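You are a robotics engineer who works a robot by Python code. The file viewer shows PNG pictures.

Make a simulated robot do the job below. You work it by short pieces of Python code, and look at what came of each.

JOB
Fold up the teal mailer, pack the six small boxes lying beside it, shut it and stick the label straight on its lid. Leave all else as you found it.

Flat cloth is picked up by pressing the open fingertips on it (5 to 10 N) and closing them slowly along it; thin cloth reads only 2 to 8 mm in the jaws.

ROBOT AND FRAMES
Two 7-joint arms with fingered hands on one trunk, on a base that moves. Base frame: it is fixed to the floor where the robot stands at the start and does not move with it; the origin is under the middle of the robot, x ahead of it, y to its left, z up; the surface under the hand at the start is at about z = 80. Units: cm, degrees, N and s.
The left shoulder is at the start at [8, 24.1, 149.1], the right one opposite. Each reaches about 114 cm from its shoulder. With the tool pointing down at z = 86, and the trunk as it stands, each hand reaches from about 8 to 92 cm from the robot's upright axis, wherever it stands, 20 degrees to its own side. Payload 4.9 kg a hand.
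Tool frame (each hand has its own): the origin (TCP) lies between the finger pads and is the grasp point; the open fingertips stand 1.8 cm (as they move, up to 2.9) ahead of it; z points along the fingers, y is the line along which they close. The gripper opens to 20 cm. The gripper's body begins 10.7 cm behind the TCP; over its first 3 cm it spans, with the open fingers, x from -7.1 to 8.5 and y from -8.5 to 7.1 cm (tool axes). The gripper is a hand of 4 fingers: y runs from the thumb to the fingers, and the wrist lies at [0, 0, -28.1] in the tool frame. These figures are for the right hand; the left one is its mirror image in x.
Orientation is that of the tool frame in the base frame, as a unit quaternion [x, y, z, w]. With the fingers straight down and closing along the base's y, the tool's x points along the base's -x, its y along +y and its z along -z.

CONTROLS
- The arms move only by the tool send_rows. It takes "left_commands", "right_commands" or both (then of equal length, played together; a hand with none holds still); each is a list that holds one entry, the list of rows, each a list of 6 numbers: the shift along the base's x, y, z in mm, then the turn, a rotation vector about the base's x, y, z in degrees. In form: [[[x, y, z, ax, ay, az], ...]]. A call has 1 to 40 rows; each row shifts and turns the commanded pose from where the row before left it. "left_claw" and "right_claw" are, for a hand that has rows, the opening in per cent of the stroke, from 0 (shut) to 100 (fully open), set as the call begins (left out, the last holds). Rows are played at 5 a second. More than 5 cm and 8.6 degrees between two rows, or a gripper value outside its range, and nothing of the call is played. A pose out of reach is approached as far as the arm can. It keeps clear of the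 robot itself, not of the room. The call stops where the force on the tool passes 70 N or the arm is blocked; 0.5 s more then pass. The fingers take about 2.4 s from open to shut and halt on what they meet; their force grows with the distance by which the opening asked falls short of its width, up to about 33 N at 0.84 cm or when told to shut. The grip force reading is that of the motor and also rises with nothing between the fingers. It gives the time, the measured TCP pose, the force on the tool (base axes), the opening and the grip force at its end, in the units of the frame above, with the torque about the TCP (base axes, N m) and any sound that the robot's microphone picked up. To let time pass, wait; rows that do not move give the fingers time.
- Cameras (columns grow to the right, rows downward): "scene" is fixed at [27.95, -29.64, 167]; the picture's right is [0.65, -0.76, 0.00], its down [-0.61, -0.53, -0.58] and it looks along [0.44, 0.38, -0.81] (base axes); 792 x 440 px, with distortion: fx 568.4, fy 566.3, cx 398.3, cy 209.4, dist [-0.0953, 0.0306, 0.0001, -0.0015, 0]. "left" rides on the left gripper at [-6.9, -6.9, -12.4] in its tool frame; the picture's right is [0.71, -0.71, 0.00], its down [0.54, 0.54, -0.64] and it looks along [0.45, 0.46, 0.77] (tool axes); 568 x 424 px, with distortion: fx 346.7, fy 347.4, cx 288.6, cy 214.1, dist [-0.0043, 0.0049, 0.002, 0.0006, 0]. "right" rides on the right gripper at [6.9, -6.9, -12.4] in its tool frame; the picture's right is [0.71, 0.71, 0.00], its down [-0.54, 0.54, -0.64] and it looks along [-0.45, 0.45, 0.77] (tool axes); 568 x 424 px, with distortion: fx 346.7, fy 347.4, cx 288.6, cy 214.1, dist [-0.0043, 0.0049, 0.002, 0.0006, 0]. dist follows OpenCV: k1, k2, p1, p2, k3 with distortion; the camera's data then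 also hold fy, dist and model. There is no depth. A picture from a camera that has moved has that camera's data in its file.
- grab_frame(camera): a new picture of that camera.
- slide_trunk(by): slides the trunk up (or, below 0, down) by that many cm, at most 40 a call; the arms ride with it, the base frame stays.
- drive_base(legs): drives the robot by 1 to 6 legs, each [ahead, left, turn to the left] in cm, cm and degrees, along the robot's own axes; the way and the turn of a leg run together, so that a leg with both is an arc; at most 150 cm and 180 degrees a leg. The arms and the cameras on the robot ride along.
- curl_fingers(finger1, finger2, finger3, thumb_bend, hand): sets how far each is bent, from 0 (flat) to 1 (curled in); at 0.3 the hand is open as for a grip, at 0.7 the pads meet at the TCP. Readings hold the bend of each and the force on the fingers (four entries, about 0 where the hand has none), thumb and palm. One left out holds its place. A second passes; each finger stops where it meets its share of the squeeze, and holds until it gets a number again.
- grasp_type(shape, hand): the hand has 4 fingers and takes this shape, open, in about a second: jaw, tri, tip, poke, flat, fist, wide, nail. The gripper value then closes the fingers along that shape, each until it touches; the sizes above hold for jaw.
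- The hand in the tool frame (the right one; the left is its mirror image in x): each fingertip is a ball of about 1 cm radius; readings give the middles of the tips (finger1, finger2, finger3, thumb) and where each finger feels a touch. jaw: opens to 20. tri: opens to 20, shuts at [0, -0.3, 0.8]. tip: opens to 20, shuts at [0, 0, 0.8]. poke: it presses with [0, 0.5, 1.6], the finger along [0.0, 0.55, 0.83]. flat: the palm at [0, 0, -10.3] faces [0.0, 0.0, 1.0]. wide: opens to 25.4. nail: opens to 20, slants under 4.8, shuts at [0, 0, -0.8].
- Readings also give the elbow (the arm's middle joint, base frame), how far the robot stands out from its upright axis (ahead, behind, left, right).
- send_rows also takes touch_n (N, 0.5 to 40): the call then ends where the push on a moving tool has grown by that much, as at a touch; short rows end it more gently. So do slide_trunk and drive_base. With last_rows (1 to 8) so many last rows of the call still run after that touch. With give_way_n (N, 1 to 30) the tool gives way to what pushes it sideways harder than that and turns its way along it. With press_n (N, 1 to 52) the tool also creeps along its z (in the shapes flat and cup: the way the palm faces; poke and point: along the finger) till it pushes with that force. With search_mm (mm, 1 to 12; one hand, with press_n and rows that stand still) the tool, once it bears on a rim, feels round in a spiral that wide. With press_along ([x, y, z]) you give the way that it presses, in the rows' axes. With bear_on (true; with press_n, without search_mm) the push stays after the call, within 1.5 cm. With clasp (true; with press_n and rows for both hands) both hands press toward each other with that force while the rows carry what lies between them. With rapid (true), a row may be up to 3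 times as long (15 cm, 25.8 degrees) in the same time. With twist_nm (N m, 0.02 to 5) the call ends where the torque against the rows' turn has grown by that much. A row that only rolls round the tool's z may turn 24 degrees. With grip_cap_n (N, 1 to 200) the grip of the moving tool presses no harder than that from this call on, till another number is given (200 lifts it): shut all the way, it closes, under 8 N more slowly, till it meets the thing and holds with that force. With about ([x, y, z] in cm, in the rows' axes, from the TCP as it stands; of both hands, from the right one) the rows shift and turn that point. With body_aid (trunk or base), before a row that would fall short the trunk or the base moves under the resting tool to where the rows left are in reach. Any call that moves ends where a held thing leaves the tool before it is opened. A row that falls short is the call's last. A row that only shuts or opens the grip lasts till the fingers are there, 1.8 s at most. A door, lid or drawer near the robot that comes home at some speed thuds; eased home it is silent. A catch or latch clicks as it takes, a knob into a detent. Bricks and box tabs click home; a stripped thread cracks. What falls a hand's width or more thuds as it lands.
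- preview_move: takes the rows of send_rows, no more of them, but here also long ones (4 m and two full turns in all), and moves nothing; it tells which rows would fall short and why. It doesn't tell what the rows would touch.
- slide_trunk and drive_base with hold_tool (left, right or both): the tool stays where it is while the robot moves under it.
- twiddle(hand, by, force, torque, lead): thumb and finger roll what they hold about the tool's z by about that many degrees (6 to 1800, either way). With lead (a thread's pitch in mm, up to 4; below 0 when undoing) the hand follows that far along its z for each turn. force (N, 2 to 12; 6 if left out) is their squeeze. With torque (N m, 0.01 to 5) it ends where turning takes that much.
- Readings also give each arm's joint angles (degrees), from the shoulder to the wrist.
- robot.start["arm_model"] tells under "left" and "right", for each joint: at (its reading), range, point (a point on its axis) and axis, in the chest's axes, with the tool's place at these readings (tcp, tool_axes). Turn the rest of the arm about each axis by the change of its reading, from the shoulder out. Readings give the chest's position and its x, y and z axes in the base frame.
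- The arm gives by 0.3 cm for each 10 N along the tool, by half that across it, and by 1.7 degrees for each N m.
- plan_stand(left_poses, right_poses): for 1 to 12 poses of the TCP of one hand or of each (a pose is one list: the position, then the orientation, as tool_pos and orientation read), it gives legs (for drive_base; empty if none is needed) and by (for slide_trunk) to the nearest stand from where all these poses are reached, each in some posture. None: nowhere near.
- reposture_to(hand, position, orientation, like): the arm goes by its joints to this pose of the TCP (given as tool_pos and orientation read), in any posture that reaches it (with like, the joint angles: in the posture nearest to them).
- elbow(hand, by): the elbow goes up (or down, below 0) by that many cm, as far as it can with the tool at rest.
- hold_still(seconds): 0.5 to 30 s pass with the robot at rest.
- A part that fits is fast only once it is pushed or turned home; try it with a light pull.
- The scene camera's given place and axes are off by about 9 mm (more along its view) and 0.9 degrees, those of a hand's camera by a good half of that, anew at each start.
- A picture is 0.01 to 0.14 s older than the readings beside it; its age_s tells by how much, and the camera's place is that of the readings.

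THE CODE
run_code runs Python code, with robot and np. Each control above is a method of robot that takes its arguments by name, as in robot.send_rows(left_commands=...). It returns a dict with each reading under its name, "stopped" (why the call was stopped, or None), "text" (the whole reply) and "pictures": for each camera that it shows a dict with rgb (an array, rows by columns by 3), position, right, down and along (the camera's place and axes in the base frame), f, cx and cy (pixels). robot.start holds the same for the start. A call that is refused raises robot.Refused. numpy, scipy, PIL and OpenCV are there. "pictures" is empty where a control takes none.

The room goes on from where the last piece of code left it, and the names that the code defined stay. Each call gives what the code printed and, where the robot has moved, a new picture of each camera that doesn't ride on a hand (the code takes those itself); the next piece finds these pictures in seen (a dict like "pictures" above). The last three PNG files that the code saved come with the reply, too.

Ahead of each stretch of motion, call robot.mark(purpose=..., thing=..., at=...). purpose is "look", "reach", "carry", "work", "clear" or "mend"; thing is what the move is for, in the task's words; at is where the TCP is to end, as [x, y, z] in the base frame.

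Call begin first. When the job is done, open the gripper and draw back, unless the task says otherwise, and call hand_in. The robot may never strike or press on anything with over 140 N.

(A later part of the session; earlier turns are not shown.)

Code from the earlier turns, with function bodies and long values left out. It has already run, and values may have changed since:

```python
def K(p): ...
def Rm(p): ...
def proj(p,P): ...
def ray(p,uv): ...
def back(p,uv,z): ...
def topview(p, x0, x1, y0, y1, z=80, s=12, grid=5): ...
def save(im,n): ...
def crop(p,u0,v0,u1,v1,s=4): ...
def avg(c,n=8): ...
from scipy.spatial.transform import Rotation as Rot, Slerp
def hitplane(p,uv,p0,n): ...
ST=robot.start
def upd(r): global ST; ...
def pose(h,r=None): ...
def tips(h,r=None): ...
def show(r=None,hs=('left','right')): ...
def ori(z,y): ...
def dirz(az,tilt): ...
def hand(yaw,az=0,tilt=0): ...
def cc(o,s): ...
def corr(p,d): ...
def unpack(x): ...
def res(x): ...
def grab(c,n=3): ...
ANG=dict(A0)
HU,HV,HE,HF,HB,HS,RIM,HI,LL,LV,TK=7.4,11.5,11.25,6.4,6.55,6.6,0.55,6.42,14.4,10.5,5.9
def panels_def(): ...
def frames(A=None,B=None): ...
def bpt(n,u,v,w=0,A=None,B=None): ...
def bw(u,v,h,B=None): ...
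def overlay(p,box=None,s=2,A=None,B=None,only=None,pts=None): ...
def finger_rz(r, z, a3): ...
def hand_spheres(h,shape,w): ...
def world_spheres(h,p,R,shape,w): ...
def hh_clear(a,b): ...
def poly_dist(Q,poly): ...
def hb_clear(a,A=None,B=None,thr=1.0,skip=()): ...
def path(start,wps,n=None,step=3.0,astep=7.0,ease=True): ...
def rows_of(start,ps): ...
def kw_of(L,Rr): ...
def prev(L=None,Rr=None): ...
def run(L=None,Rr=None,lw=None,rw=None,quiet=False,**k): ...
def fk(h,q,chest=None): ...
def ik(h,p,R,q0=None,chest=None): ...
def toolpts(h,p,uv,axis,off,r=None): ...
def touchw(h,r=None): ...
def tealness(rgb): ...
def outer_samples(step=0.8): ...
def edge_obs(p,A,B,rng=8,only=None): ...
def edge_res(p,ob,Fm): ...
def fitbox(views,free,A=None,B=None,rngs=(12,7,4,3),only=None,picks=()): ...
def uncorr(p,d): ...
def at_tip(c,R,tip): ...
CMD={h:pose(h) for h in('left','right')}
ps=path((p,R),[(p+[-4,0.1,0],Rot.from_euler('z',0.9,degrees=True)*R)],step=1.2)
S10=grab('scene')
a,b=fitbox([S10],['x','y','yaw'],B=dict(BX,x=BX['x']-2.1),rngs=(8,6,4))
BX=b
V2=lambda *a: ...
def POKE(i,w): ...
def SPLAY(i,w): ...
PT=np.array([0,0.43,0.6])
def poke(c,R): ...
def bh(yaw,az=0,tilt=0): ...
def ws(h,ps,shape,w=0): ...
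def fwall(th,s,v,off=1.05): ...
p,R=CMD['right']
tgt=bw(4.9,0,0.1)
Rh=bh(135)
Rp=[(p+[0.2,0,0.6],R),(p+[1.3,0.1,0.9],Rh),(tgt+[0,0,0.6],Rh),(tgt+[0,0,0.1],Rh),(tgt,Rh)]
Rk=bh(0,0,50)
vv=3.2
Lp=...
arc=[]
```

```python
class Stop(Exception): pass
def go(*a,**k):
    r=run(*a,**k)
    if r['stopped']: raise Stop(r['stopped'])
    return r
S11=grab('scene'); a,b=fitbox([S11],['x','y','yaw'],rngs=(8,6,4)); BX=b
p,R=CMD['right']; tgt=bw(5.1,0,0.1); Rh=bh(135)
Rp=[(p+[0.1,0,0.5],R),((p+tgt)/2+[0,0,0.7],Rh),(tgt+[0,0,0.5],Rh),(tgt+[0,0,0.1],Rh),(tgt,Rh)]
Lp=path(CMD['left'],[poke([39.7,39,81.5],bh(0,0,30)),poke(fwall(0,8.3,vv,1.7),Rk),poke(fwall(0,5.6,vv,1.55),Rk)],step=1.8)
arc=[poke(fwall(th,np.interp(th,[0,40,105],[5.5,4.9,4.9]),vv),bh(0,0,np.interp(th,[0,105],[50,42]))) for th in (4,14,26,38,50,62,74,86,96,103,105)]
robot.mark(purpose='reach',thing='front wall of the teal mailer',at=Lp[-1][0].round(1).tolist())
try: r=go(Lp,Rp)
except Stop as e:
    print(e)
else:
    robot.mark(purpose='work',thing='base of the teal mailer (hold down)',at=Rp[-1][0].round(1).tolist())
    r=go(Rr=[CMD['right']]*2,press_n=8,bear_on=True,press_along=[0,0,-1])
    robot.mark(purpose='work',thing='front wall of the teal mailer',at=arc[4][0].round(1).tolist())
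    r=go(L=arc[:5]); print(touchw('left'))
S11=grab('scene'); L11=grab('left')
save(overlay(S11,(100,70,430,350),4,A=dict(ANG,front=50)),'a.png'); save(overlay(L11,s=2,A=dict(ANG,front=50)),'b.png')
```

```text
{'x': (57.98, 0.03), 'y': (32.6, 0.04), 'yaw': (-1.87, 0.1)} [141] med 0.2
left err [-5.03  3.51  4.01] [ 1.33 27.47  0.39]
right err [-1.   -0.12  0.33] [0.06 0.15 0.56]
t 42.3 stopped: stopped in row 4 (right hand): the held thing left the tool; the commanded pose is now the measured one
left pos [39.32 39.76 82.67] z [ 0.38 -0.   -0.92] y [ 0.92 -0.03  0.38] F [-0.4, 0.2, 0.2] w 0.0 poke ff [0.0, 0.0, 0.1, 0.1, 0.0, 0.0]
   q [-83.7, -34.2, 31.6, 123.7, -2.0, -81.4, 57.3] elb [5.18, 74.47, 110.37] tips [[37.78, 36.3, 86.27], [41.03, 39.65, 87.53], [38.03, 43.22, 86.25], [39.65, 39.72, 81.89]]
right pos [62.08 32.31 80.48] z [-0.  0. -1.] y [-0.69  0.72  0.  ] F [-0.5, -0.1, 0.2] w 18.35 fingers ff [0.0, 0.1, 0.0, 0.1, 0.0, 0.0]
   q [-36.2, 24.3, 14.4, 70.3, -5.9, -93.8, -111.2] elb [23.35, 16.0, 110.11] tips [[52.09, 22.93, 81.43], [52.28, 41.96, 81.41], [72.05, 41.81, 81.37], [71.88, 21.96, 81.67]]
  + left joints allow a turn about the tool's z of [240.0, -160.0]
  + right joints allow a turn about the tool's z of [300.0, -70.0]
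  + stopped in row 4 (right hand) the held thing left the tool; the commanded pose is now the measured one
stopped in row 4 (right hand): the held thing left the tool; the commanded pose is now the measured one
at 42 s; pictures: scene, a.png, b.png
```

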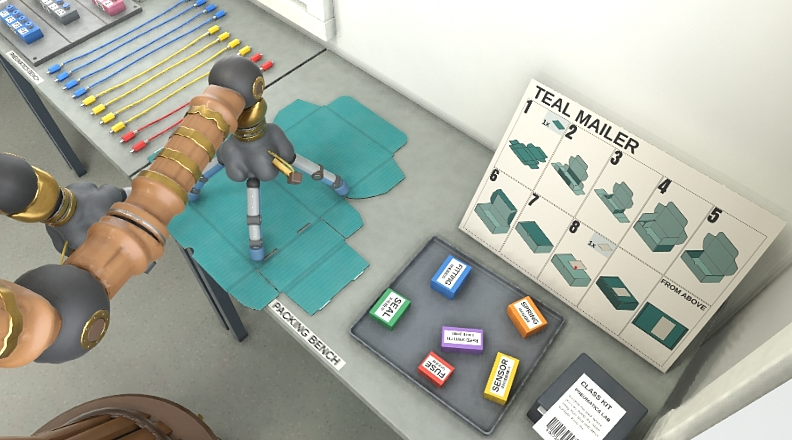

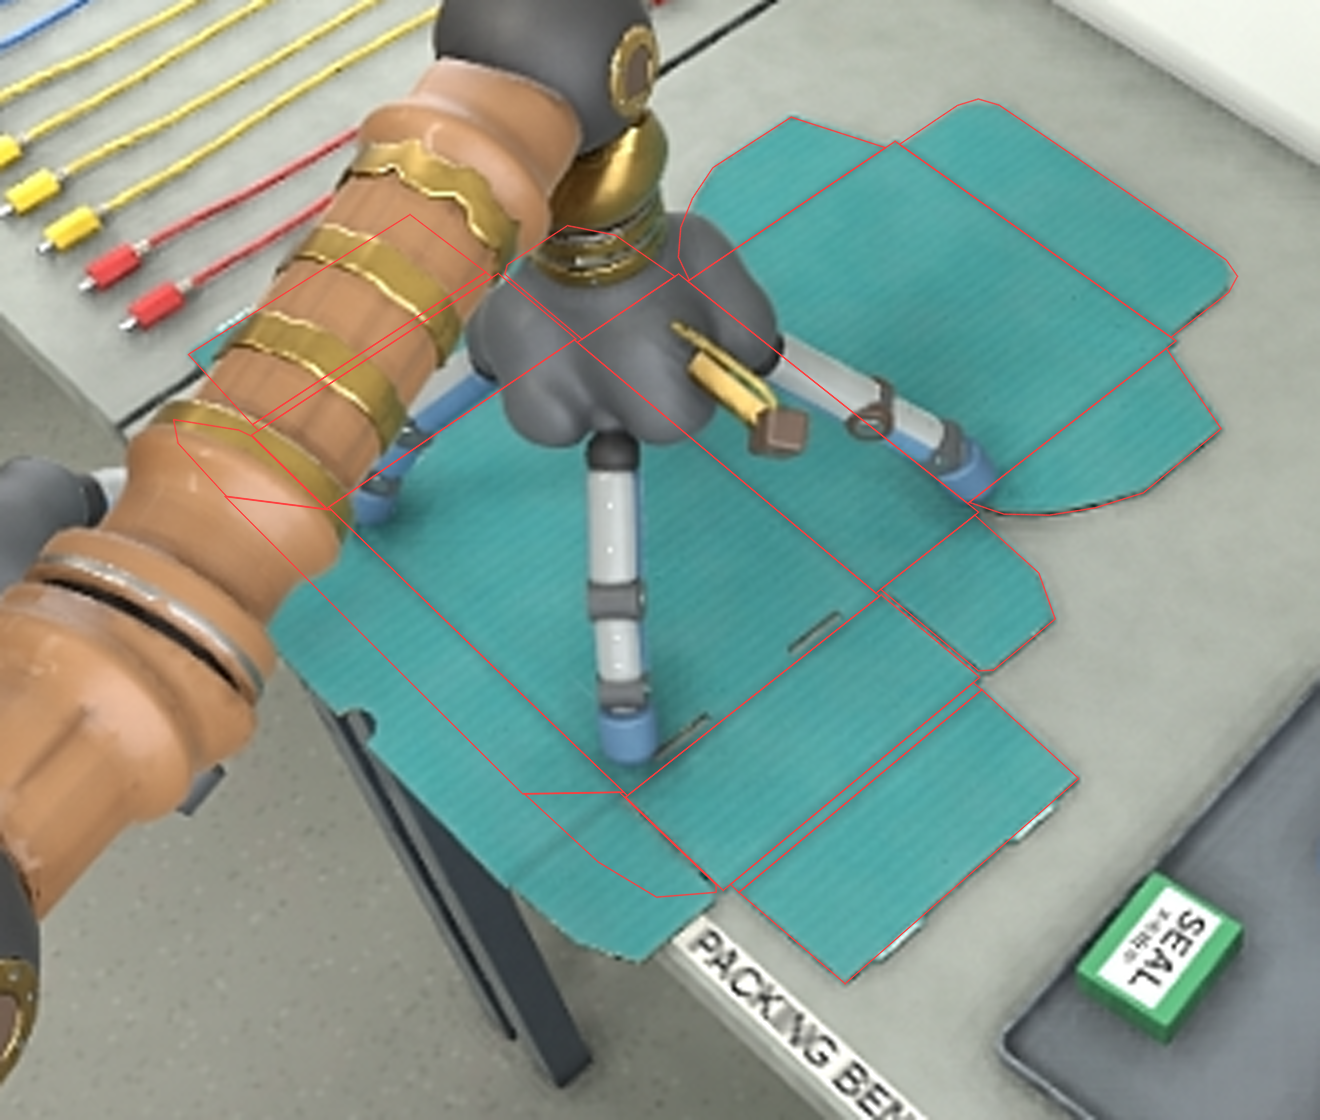

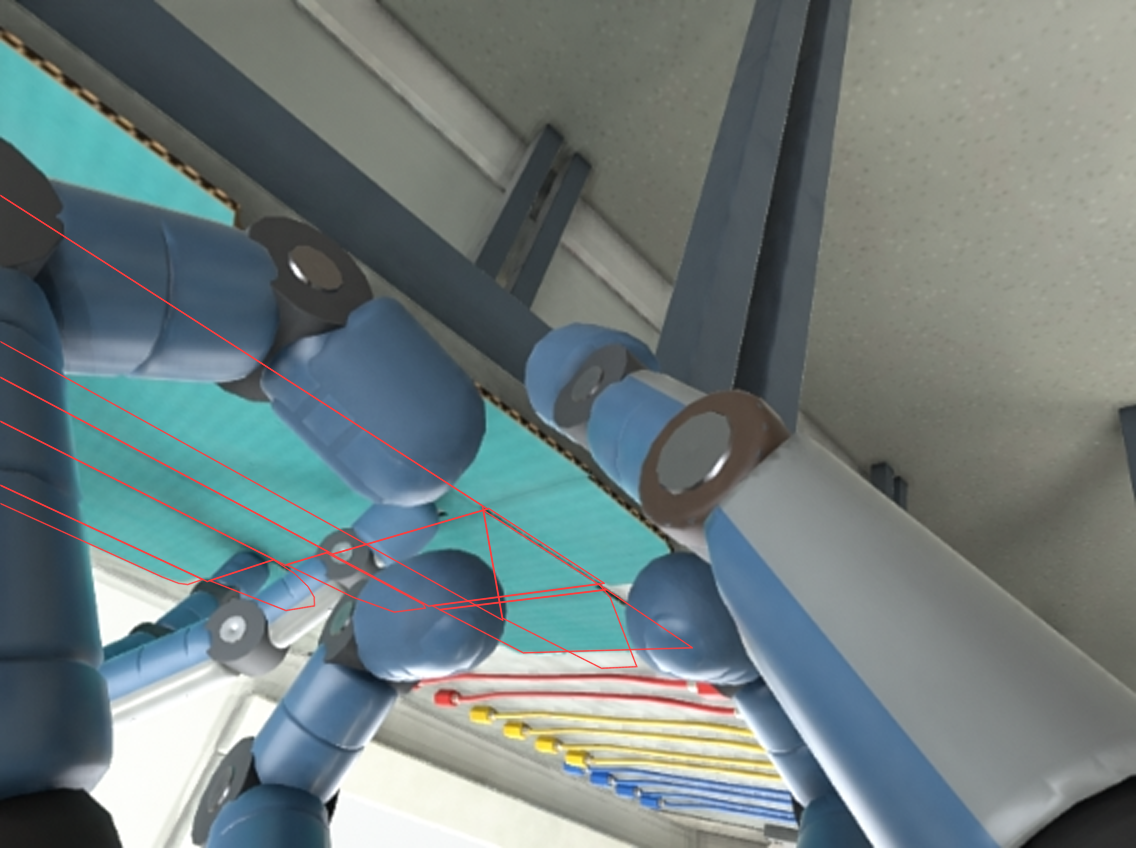

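```python
print(ST['left_fingertips'])
PT=np.array([0,0.0,0.8])
def POKE(i,w): return V2((5.2,-11.3),(3.6,-5.0),(1.7,-1.65),(0,0.8)) if i==3 else V2((5.2,-11.3),(9.0,-5.5),(5.95,-2.9),(3.45,-3.45))
p,R=CMD['right']
Rp=[((p+tgt)/2+[0,0,0.3],Rh),(tgt+[0,0,0.4],Rh),(tgt+[0,0,0.1],Rh),(tgt,Rh)]
Lp=path(CMD['left'],[poke(fwall(0,8.5,vv+0.3,1.4),bh(0,0,46)),poke(fwall(0,5.6,vv,1.55),Rk)],step=1.6,astep=6.5)
arc=[poke(fwall(th,np.interp(th,[0,40,105],[5.5,4.9,4.9]),vv),bh(0,0,np.interp(th,[0,105],[50,42]))) for th in (4,14,26,38,50,62,74,86,96,103,105)]
print([hb_clear(ws('left',q,POKE),thr=0.6) for q in Lp])
robot.mark(purpose='reach',thing='front wall of the teal mailer',at=Lp[-1][0].round(1).tolist())
r=go(Lp,Rp)
robot.mark(purpose='work',thing='base of the teal mailer (hold down)',at=Rp[-1][0].round(1).tolist())
r=go(Rr=[CMD['right']]*2,press_n=8,bear_on=True,press_along=[0,0,-1])
robot.mark(purpose='work',thing='front wall of the teal mailer',at=arc[4][0].round(1).tolist())
r=go(L=arc[:5]); print(touchw('left'))
S11=grab('scene'); L11=grab('left')
save(overlay(S11,(100,70,430,350),4,A=dict(ANG,front=50)),'a.png'); save(overlay(L11,s=2,A=dict(ANG,front=50)),'b.png')
```

```text
[[-3.47, 0.06, -3.9], [-0.02, 3.44, -3.84], [3.45, 0.08, -3.81], [-0.04, 0.01, 0.85]]
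[{}, {}, {}, {}, {}, {}, {'front:f4.2': 0.42}, {'front:f4.2': 0.42}]
left err [-0.13  0.21  0.11] [-0.29  0.75  0.07]
right err [ 0.09 -0.1  -0.01] [ 0.13  0.3  -0.06]
t 44.3 stopped: None
left pos [44.35 36.45 79.22] z [ 0.76 -0.03 -0.65] y [ 0.65 -0.02  0.76] F [0.5, 0.1, 0.3] w 0.0 poke ff [0.0, 0.0, 0.1, 0.1, 0.0, 0.0]
   q [-83.2, -31.8, 20.5, 109.3, -38.6, -61.8, 79.7] elb [4.67, 72.24, 109.2] tips [[41.33, 33.09, 81.83], [43.69, 36.48, 84.33], [41.63, 40.0, 81.75], [45.0, 36.39, 78.67]]
right pos [63.17 32.33 80.14] z [-0.01  0.   -1.  ] y [-0.68  0.73  0.01] F [-1.5, -0.8, 3.2] w 18.37 fingers ff [1.5, 0.6, 1.6, 0.1, 0.0, 0.0]
   q [-35.5, 25.9, 14.4, 67.5, -6.1, -92.7, -111.1] elb [24.78, 16.19, 110.7] tips [[53.02, 23.03, 81.15], [53.48, 42.09, 81.1], [73.24, 41.72, 81.02], [72.86, 21.88, 81.3]]
  + right_touch [[13.65, 0.2, 0.07], [0.33, 13.74, -0.04], [-13.83, 0.03, -0.02], None]
  + left joints allow a turn about the tool's z of [260.0, -140.0]
  + right joints allow a turn about the tool's z of [310.0, -70.0]
right err [ 0.09 -0.09 -0.06] [ 0.24  0.34 -0.06]
t 45.0 stopped: None
right pos [63.17 32.34 80.09] z [-0.01  0.   -1.  ] y [-0.68  0.73  0.01] F [-0.6, -1.4, 6.9] w 18.4 fingers ff [2.7, 1.1, 3.1, 0.0, 0.0, 0.1]
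   q [-35.5, 26.0, 14.4, 67.3, -6.0, -92.6, -111.1] elb [24.92, 16.36, 110.53] tips [[52.94, 23.09, 80.98], [53.48, 42.09, 81.08], [73.24, 41.73, 80.98], [72.86, 21.88, 81.22]]
  + left_mean force [-0.24, -0.01, 0.06]
  + right_mean force [-0.74, -0.36, 5.17]
  + right_still pressing with 8
  + right_touch [[13.84, 0.06, -0.07], [0.46, 13.71, -0.11], [-13.83, -0.03, -0.11], None]
  + right joints allow a turn about the tool's z of [310.0, -70.0]
left err [-0.26  0.14 -0.19] [-0.19  0.6  -0.15]
t 46.4 stopped: None
left pos [45.9  36.33 83.59] z [ 0.71 -0.03 -0.7 ] y [ 0.7  -0.02  0.71] F [-3.9, 1.1, -5.1] w 0.0 poke ff [0.0, 0.1, 0.0, 0.1, 6.0, 0.0]
   q [-84.5, -32.0, 25.9, 116.6, -28.8, -66.9, 69.9] elb [5.31, 72.42, 109.08] tips [[43.04, 32.97, 86.37], [45.56, 36.34, 88.73], [43.36, 39.88, 86.3], [46.38, 36.3, 82.68]]
  + left_touch [None, None, None, [-0.01, 0.28, 0.76]]
  + right_still pressing with 8
  + right_touch [[13.81, 0.16, -0.1], [0.25, 13.89, -0.14], [-13.91, -0.15, -0.1], None]
  + left joints allow a turn about the tool's z of [250.0, -150.0]
[None, None, None, [46.64, 36.29, 83.26]]
at 47 s; pictures: scene, a.png, b.png
```

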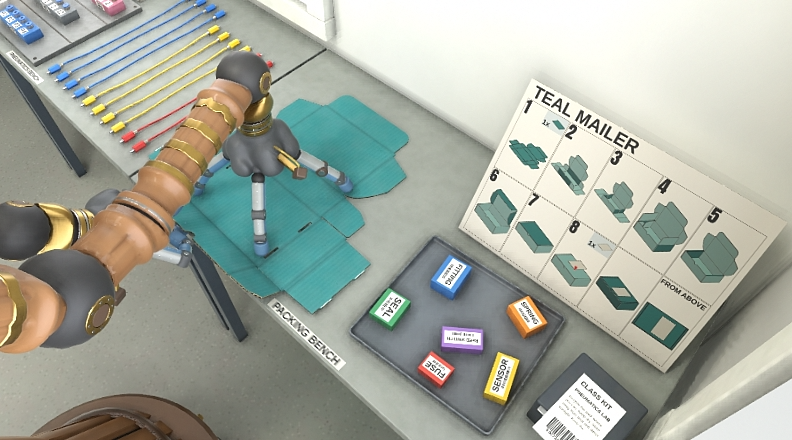

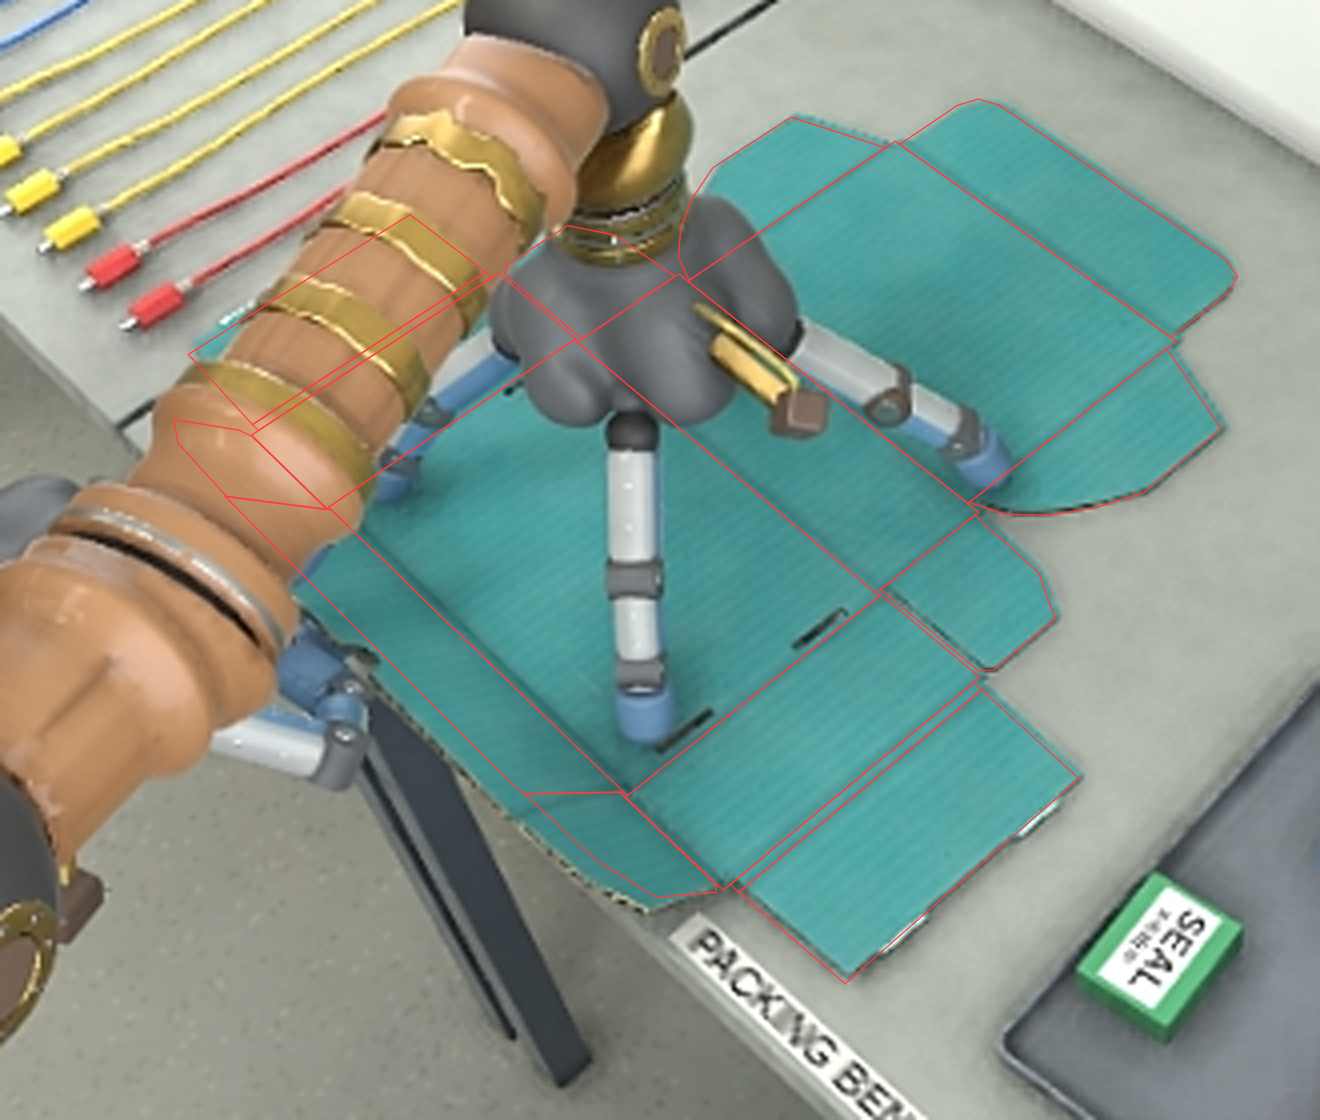

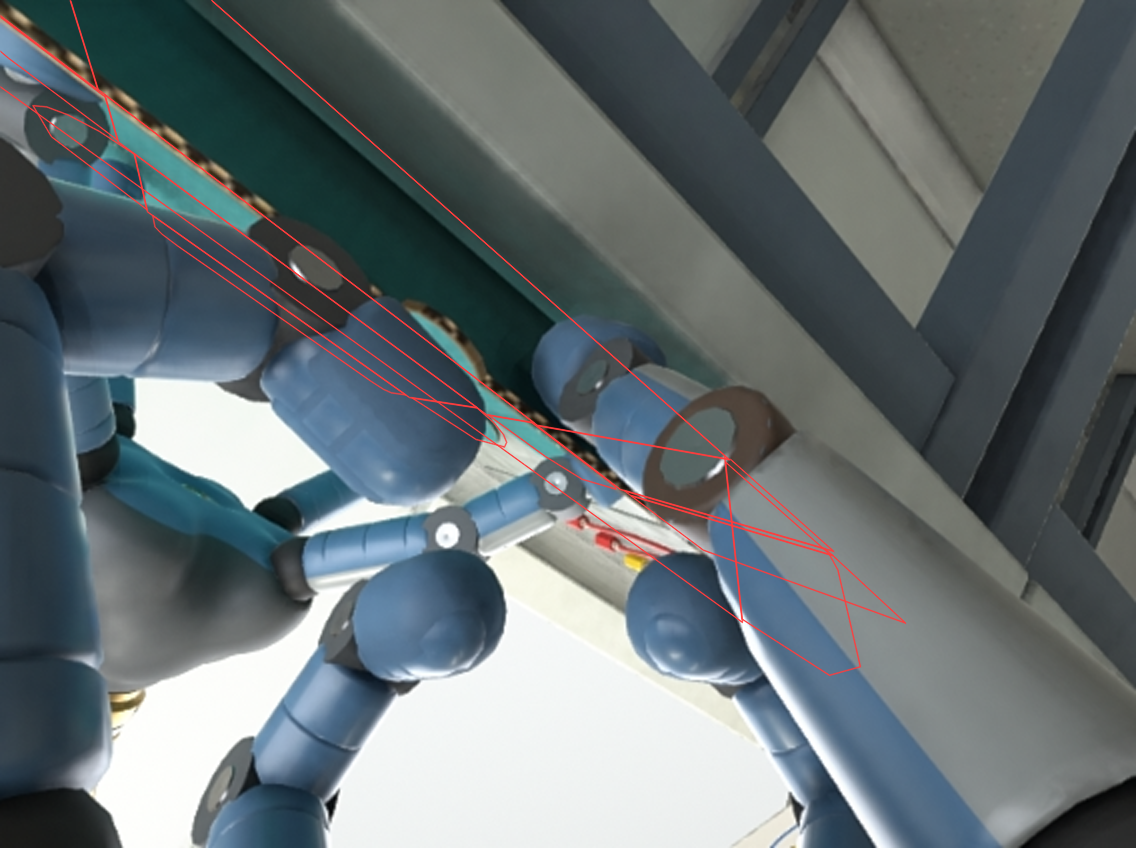

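```python
show(ST,['right']); print(touchw('right'), ST['left_wrist_torque'],ST['left_fingertips'])
R11=grab('right')
a,b=fitbox([S11,R11],['x','y','yaw','front'],A=dict(ANG,front=38),rngs=(8,6,4))
save(overlay(R11,s=2,A=a,B=b),'a.png'); save(crop(S11,160,180,380,330,6),'b.png')
```

```text
t 46.4 stopped: None
right pos [63.3  32.39 80.43] z [-0.01  0.   -1.  ] y [-0.68  0.73  0.01] F [3.4, -0.3, 9.1] w 18.34 fingers ff [4.7, 3.1, 0.9, 0.1, 0.0, 0.0]
   q [-35.3, 26.3, 14.4, 67.0, -6.0, -93.0, -111.2] elb [25.22, 16.33, 111.07] tips [[53.24, 23.0, 81.43], [53.71, 42.3, 81.44], [73.61, 41.84, 81.23], [72.97, 21.91, 81.53]]
  + left_touch [None, None, None, [-0.01, 0.28, 0.76]]
  + right_still pressing with 8
  + right_touch [[13.81, 0.16, -0.1], [0.25, 13.89, -0.14], [-13.91, -0.15, -0.1], None]
  + left joints allow a turn about the tool's z of [250.0, -150.0]
[[53.08, 23.1, 80.63], [53.66, 42.39, 80.7], [73.59, 41.75, 80.43], None] [0.02, 0.06, -0.01] [[-3.47, 0.06, -3.9], [-0.02, 3.44, -3.84], [3.45, 0.08, -3.81], [-0.01, -0.31, 0.98]]
{'x': (58.28, 0.02), 'y': (32.62, 0.03), 'yaw': (-2.01, 0.07), 'front': (36.97, 0.6)} [133, 24] med 0.22
at 47 s; pictures: a.png, b.png
```

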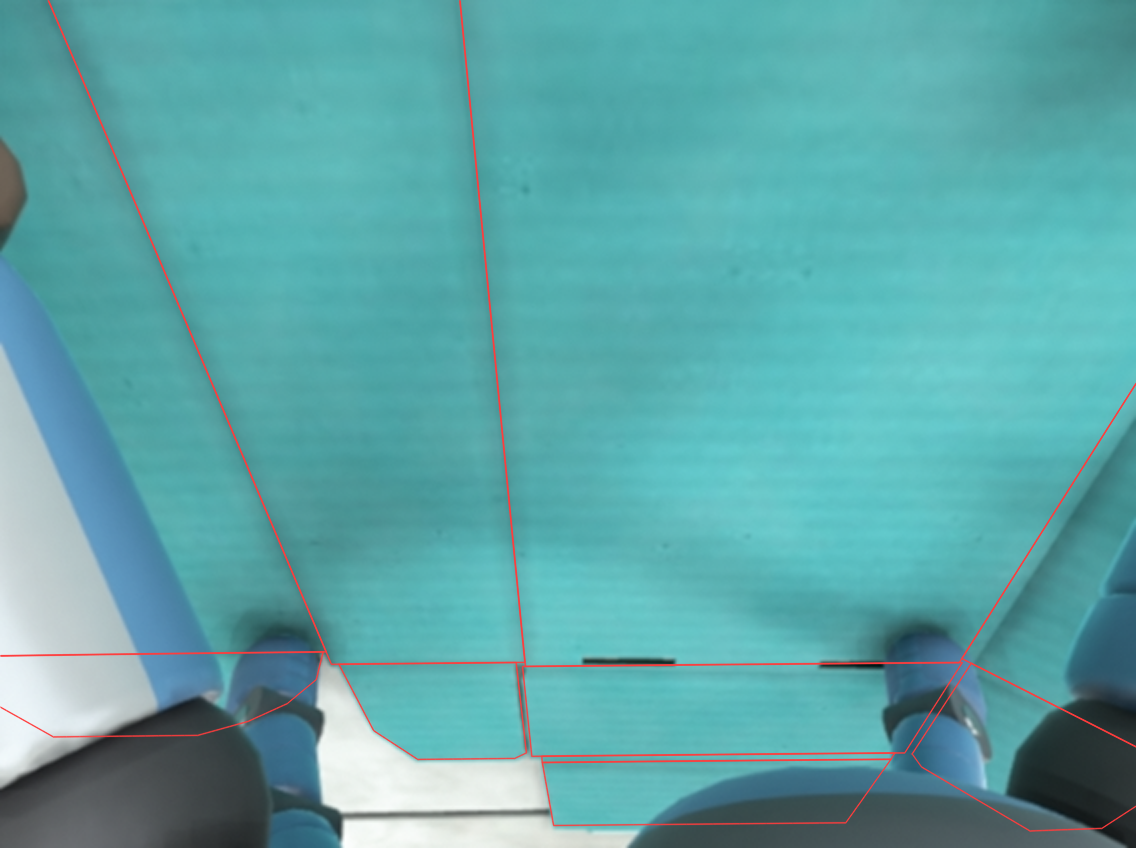

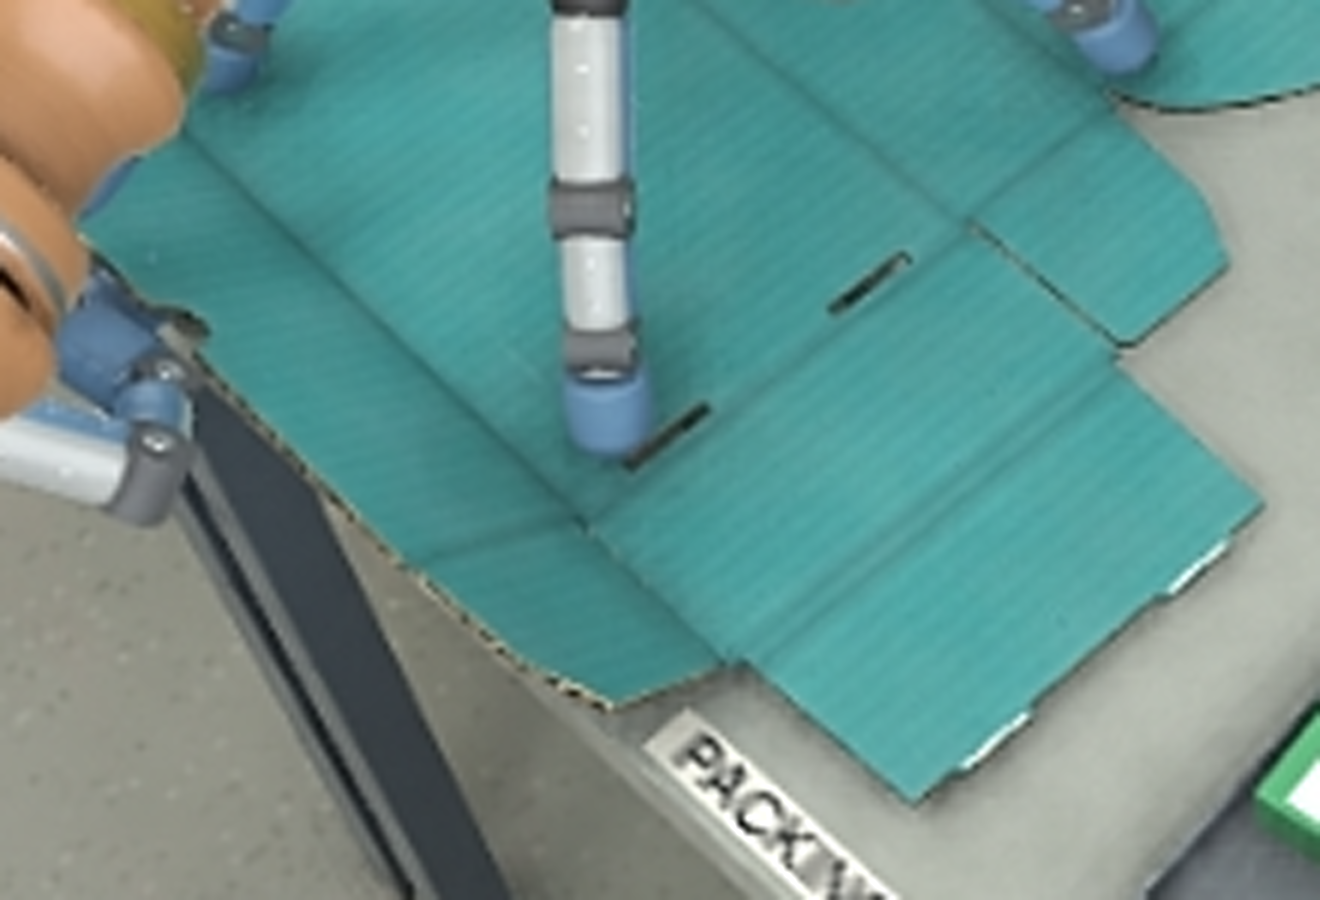

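```python
BX=dict(b,x=58.15); ANG['front']=37
robot.mark(purpose='work',thing='base of the teal mailer (hold down)',at=[63.2,32.3,79.7])
CMD['right']=pose('right')
r=go(Rr=[CMD['right']]*4,press_n=26,bear_on=True,press_along=[0,0,-1]); print(touchw('right'),r['right_fingertips'],r['left_wrist_force'])
def moment_front():
    F=-np.array(ST['left_wrist_force']); t=touchw('left'); c=np.array(t[3]) if t and t[3] else tips('left')[3]; o=bw(-HU,3,0.1); d=c-o
    print('M',round(d[2]*F[0]-d[0]*F[2],1),'contact ang',round(np.degrees(np.arctan2(d[2],-d[0])),1),'r',round(np.hypot(d[0],d[2]),2),'F',F,ST['left_finger forces'])
moment_front()
robot.mark(purpose='work',thing='front wall of the teal mailer',at=[50.5,36,85.8])
mk=lambda th:poke(fwall(th,np.interp(th,[0,40,105],[5.5,4.9,5.1]),vv,0.85),bh(0,0,np.interp(th,[0,105],[50,42])))
r=go(L=[mk(t) for t in(56,65,72)]); moment_front()
r=go(L=[mk(t) for t in(80,89,96)]); moment_front(); show(r,['right'])
S12=grab('scene'); R12=grab('right')
a,b=fitbox([S12,R12],['x','y','yaw','front'],A=dict(ANG,front=90),rngs=(8,6,4))
save(overlay(S12,(100,70,430,350),4,A=a,B=b),'a.png')
```

```text
right err [ 0.07  0.07 -0.4 ] [ 0.28 -0.38  0.25]
t 47.9 stopped: None
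right pos [63.37 32.46 80.03] z [-0.    0.01 -1.  ] y [-0.68  0.73  0.01] F [0.0, -2.1, 26.3] w 18.5 fingers ff [12.2, 3.7, 10.3, 0.0, 0.0, 0.0]
   q [-35.1, 26.4, 14.3, 66.3, -5.8, -92.0, -111.3] elb [25.12, 16.6, 110.58] tips [[53.19, 22.95, 80.99], [53.62, 42.2, 81.06], [73.55, 41.86, 81.05], [73.21, 22.06, 81.22]]
  + left_mean force [-1.08, 1.33, -6.83]
  + left_touch [None, None, None, [-0.03, 0.56, 0.77]]
  + right_mean force [1.17, -2.38, 21.02]
  + right_still pressing with 26
  + right_touch [[13.86, 0.15, -0.31], [0.34, 13.77, -0.08], [-13.9, -0.06, -0.3], None]
  + right joints allow a turn about the tool's z of [310.0, -70.0]
[[53.16, 23.08, 80.33], [53.7, 42.27, 80.22], [73.55, 41.93, 80.34], None] [[13.93, 0.04, -0.97], [0.44, 13.78, -0.92], [-13.86, -0.1, -1.01], [-0.06, -14.31, -1.31]] [-1.0, 0.4, -7.7]
M 33.0 contact ang 39.8 r 5.03 F [ 1.  -0.4  7.7] [0.0, 0.1, 0.0, 0.0, 5.5, 0.1]
left err [-0.34  0.04 -0.02] [0.04 0.56 0.  ]
t 49.0 stopped: None
left pos [47.61 36.22 85.19] z [ 0.69 -0.02 -0.72] y [ 0.72 -0.03  0.69] F [-2.8, -1.1, -4.2] w 0.0 poke ff [0.1, 0.0, 0.1, 0.0, 4.8, 0.1]
   q [-84.8, -30.4, 30.1, 117.9, -23.9, -68.4, 64.0] elb [5.5, 71.93, 108.9] tips [[44.83, 32.84, 88.04], [47.42, 36.2, 90.34], [45.15, 39.76, 87.99], [48.22, 36.22, 84.7]]
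  + left_touch [None, None, None, [0.08, 0.79, 1.0]]
  + right_still pressing with 26
  + right_touch [[13.88, 0.1, -0.23], [0.47, 13.77, -0.06], [-13.86, -0.12, -0.2], [-0.02, -14.23, -0.43]]
  + left joints allow a turn about the tool's z of [250.0, -150.0]
M 22.0 contact ang 67.8 r 5.26 F [2.8 1.1 4.2] [0.1, 0.0, 0.1, 0.0, 4.8, 0.1]
left err [-0.22  0.14  0.04] [-0.09  0.33 -0.2 ]
t 50.3 stopped: None
left pos [49.79 36.25 85.91] z [ 0.67 -0.03 -0.74] y [ 0.74 -0.03  0.67] F [-4.0, 0.9, -2.3] w 0.0 poke ff [0.0, 0.1, 0.1, 0.0, 4.0, 0.0]
   q [-86.0, -28.6, 34.7, 117.7, -19.7, -69.2, 59.6] elb [6.68, 70.87, 108.52] tips [[47.08, 32.89, 88.84], [49.74, 36.24, 91.07], [47.42, 39.8, 88.77], [50.32, 36.16, 85.41]]
  + left_touch [None, None, None, [-0.04, 0.57, 1.34]]
  + right_still pressing with 26
  + right_touch [[13.87, 0.03, -0.32], [0.38, 13.83, 0.01], [-13.89, -0.1, -0.28], [-0.03, -14.36, -0.37]]
  + left joints allow a turn about the tool's z of [240.0, -140.0]
M 20.0 contact ang 92.8 r 5.16 F [ 4.  -0.9  2.3] [0.0, 0.1, 0.1, 0.0, 4.0, 0.0]
t 50.3 stopped: None
right pos [63.37 32.45 80.03] z [-0.    0.01 -1.  ] y [-0.68  0.73  0.01] F [0.9, -2.2, 25.7] w 18.47 fingers ff [11.5, 3.9, 9.4, 0.0, 0.5, 0.0]
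   q [-35.1, 26.4, 14.3, 66.3, -5.8, -92.1, -111.3] elb [25.12, 16.6, 110.58] tips [[53.19, 22.94, 80.99], [53.62, 42.19, 81.06], [73.55, 41.85, 81.05], [73.21, 22.05, 81.22]]
  + left_touch [None, None, None, [-0.04, 0.57, 1.34]]
  + right_still pressing with 26
  + right_touch [[13.87, 0.03, -0.32], [0.38, 13.83, 0.01], [-13.89, -0.1, -0.28], [-0.03, -14.36, -0.37]]
  + left joints allow a turn about the tool's z of [240.0, -140.0]
{'x': (58.21, 0.02), 'y': (32.52, 0.03), 'yaw': (-1.8, 0.06), 'front': (91.79, 0.75)} [123, 23] med 0.21
at 50 s; pictures: scene, a.png
```

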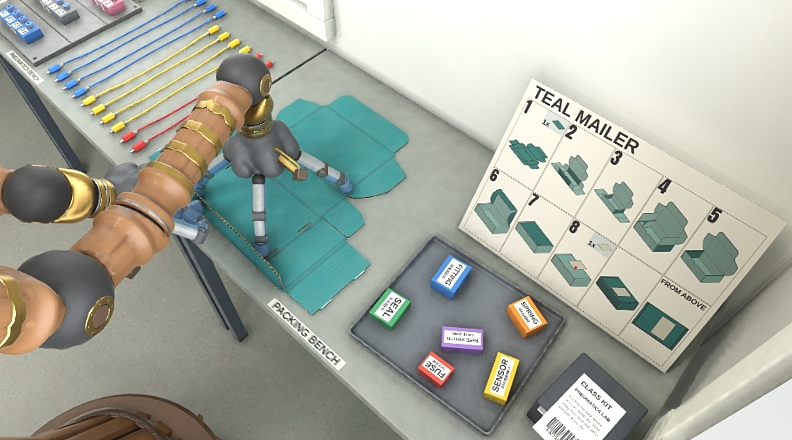

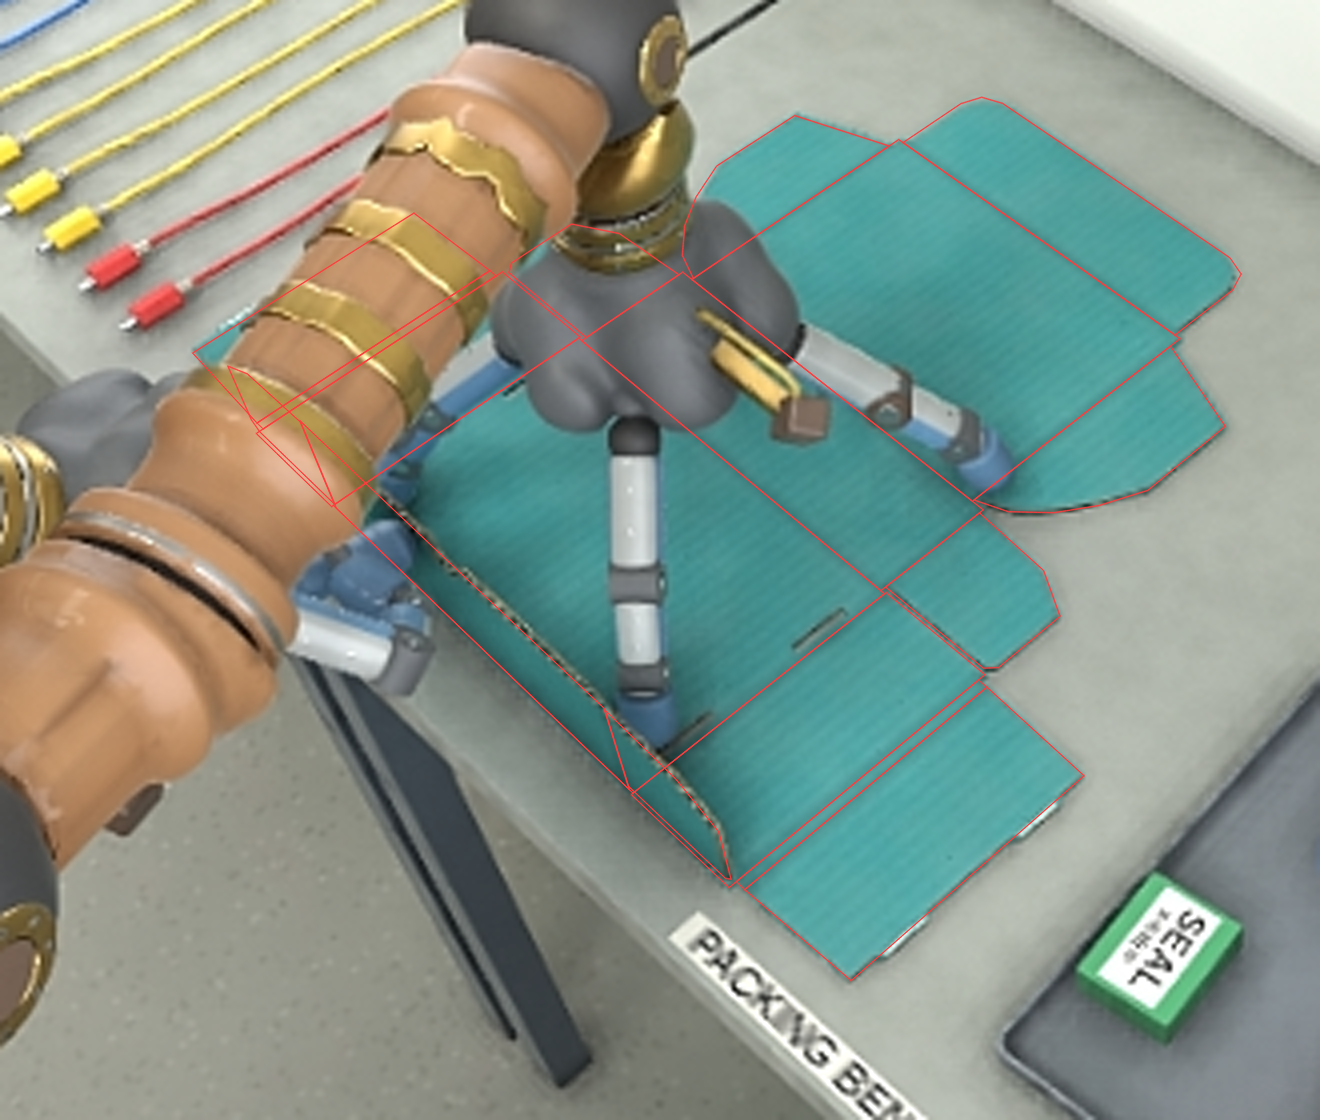

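```python
BX=b
mk=lambda th,tl:poke(fwall(th,5.2,vv,0.85),bh(0,0,tl))
Lp=[mk(104,47),mk(112,52),mk(118,56),mk(120,57)]
print([hh_clear(ws('left',q,POKE),ws('right',pose('right'),SPLAY)) for q in Lp], hb_clear(ws('right',pose('right'),SPLAY),A=dict(ANG,front=117),thr=0.6))
robot.mark(purpose='work',thing='front wall of the teal mailer',at=Lp[-1][0].round(1).tolist())
r=go(L=Lp); moment_front()
S12=grab('scene'); a,b=fitbox([S12],['x','y','yaw','front'],A=dict(ANG,front=115),rngs=(8,6,4))
robot.mark(purpose='clear',thing='front wall of the teal mailer',at=[47,36,86])
r=go(L=[mk(113,56),mk(103,54),mk(92,52),mk(80,50),mk(72,48)]); moment_front()
S13=grab('scene'); a,b=fitbox([S13],['x','y','yaw','front'],A=dict(ANG,front=88),rngs=(10,8,6,4))
save(overlay(S13,(100,70,430,350),4,A=a,B=b),'a.png')
```

```text
[(np.float64(3.28), 'f2.1', 'body'), (np.float64(3.27), 'f2.1', 'body'), (np.float64(3.28), 'f2.1', 'body'), (np.float64(3.18), 'f4.2', 'f2.0')] {'base:f1.2': -0.32, 'base:f2.2': -0.19, 'back:f3.2': 0.19, 'back:f4.2': 0.1, 'lid:f3.2': -0.29, 'lid:f4.2': -0.41, 'dustL:f3.2': -0.08, 'dustR:f4.2': -0.07, 'table:f1.2': -0.14, 'table:f2.2': -0.01, 'table:f3.2': -0.11, 'table:f4.2': -0.23}
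left err [-0.28 -0.01  0.21] [-0.27  0.43  0.27]
t 51.6 stopped: None
left pos [51.83 35.91 85.72] z [ 0.83 -0.02 -0.55] y [ 0.55 -0.01  0.83] F [-3.8, 1.0, 1.4] w 0.0 poke ff [0.0, 0.0, 0.0, 0.1, 4.6, 0.0]
   q [-84.6, -29.1, 29.0, 111.5, -39.9, -59.7, 74.1] elb [5.83, 70.74, 108.53] tips [[48.52, 32.54, 87.94], [50.52, 35.95, 90.71], [48.79, 39.45, 87.87], [52.54, 35.84, 85.66]]
  + left_touch [None, None, None, [-0.22, 0.19, 1.69]]
  + right_still pressing with 26
  + right_touch [[13.88, 0.07, -0.26], [0.39, 13.78, -0.06], [-13.89, -0.17, -0.29], [-0.04, -14.25, -0.46]]
  + left joints allow a turn about the tool's z of [260.0, -140.0]
M 21.6 contact ang 116.8 r 5.38 F [ 3.8 -1.  -1.4] [0.0, 0.0, 0.0, 0.1, 4.6, 0.0]
{'x': (58.25, 0.04), 'y': (32.55, 0.04), 'yaw': (-1.95, 0.11), 'front': (117.39, 1.09)} [127] med 0.17
left err [-0.06  0.03 -0.02] [-0.37  0.02  0.04]
t 53.8 stopped: None
left pos [47.85 36.08 85.35] z [ 0.74 -0.03 -0.67] y [ 0.67 -0.02  0.74] F [-1.4, -0.3, -0.2] w 0.0 poke ff [0.1, 0.0, 0.0, 0.0, 1.4, 0.1]
   q [-84.5, -31.0, 27.8, 117.0, -29.6, -66.2, 68.5] elb [5.7, 71.92, 108.81] tips [[44.89, 32.72, 88.03], [47.3, 36.11, 90.48], [45.18, 39.63, 87.94], [48.41, 36.12, 84.7]]
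  + left_touch [None, None, None, [-0.02, 0.69, 1.2]]
  + right_still pressing with 26
  + right_touch [[13.86, 0.1, -0.29], [0.41, 13.8, -0.03], [-13.86, -0.13, -0.27], [0.1, -14.24, -0.39]]
  + left joints allow a turn about the tool's z of [250.0, -150.0]
M 7.2 contact ang 70.8 r 5.2 F [1.4 0.3 0.2] [0.1, 0.0, 0.0, 0.0, 1.4, 0.1]
{'x': (58.25, 0.04), 'y': (32.55, 0.04), 'yaw': (-1.91, 0.11), 'front': (73.58, 0.44)} [141] med 0.19
at 54 s; pictures: scene, a.png
```

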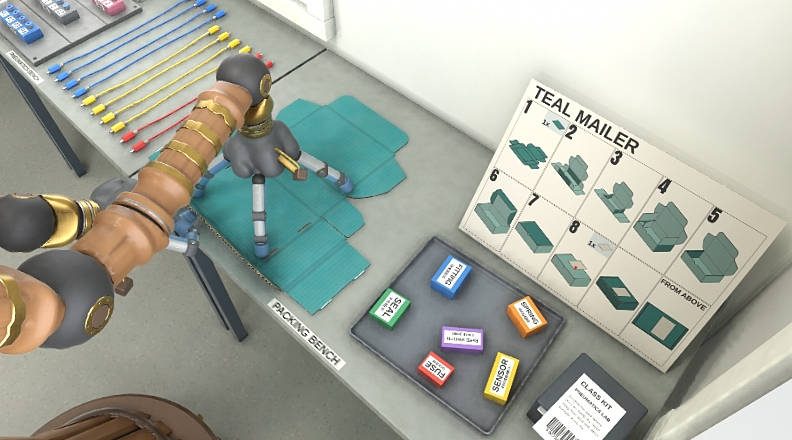

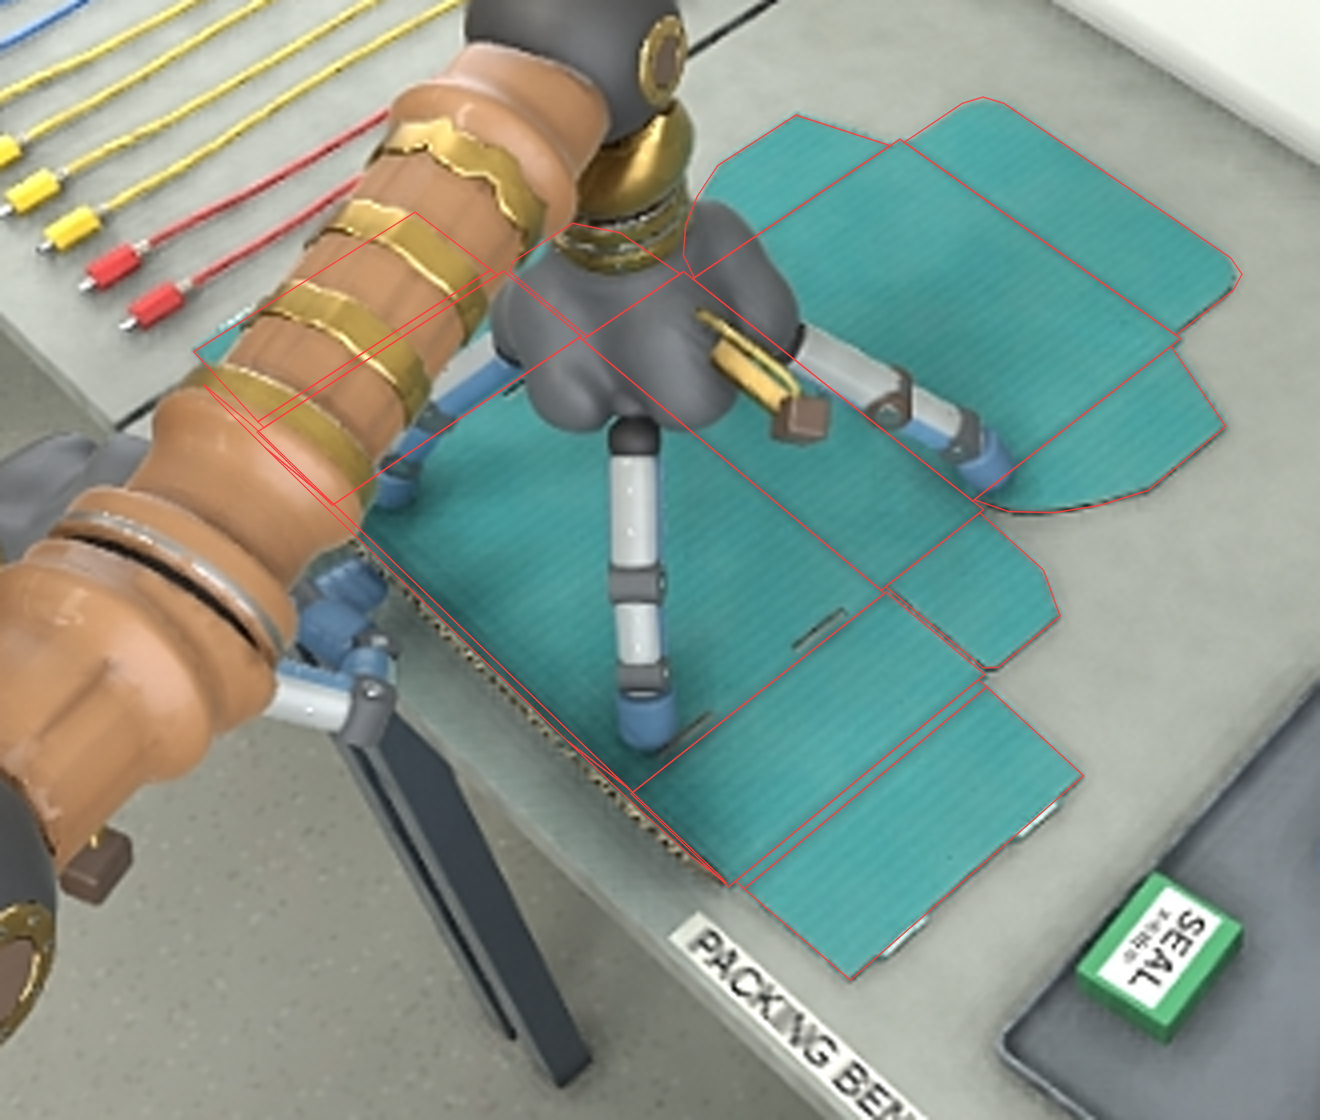

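```python
BX=b
robot.mark(purpose='clear',thing='front wall of the teal mailer',at=mk(34,48)[0].round(1).tolist())
r=go(L=[mk(62,48),mk(50,48),mk(40,48),mk(34,48)]); moment_front()
S13=grab('scene'); L13=grab('left')
a,b=fitbox([S13],['x','y','yaw','front'],A=dict(ANG,front=48),rngs=(10,8,6,4))
save(overlay(S13,(100,70,430,350),4,A=a,B=b),'a.png'); save(overlay(L13,s=2,A=a,B=b),'b.png')
```

```text
left err [ 0.2   0.04 -0.23] [-0.37  0.02  0.15]
t 55.0 stopped: None
left pos [45.79 36.21 82.66] z [ 0.74 -0.03 -0.67] y [ 0.67 -0.02  0.74] F [0.6, 0.1, 0.2] w 0.0 poke ff [0.0, 0.0, 0.1, 0.1, 0.0, 0.0]
   q [-83.1, -31.8, 23.7, 114.6, -33.1, -64.7, 72.8] elb [4.88, 72.6, 109.28] tips [[42.83, 32.85, 85.34], [45.24, 36.24, 87.79], [43.12, 39.76, 85.25], [46.35, 36.25, 82.01]]
  + right_still pressing with 26
  + right_touch [[13.88, 0.06, -0.33], [0.45, 13.72, -0.11], [-13.92, -0.13, -0.34], [0.02, -14.33, -0.48]]
  + left joints allow a turn about the tool's z of [260.0, -140.0]
M -2.0 contact ang 22.0 r 4.97 F [-0.6 -0.1 -0.2] [0.0, 0.0, 0.1, 0.1, 0.0, 0.0]
{'x': (58.26, 0.04), 'y': (32.56, 0.04), 'yaw': (-1.95, 0.11), 'front': (60.06, 0.45)} [139] med 0.17
at 55 s; pictures: scene, a.png, b.png
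```

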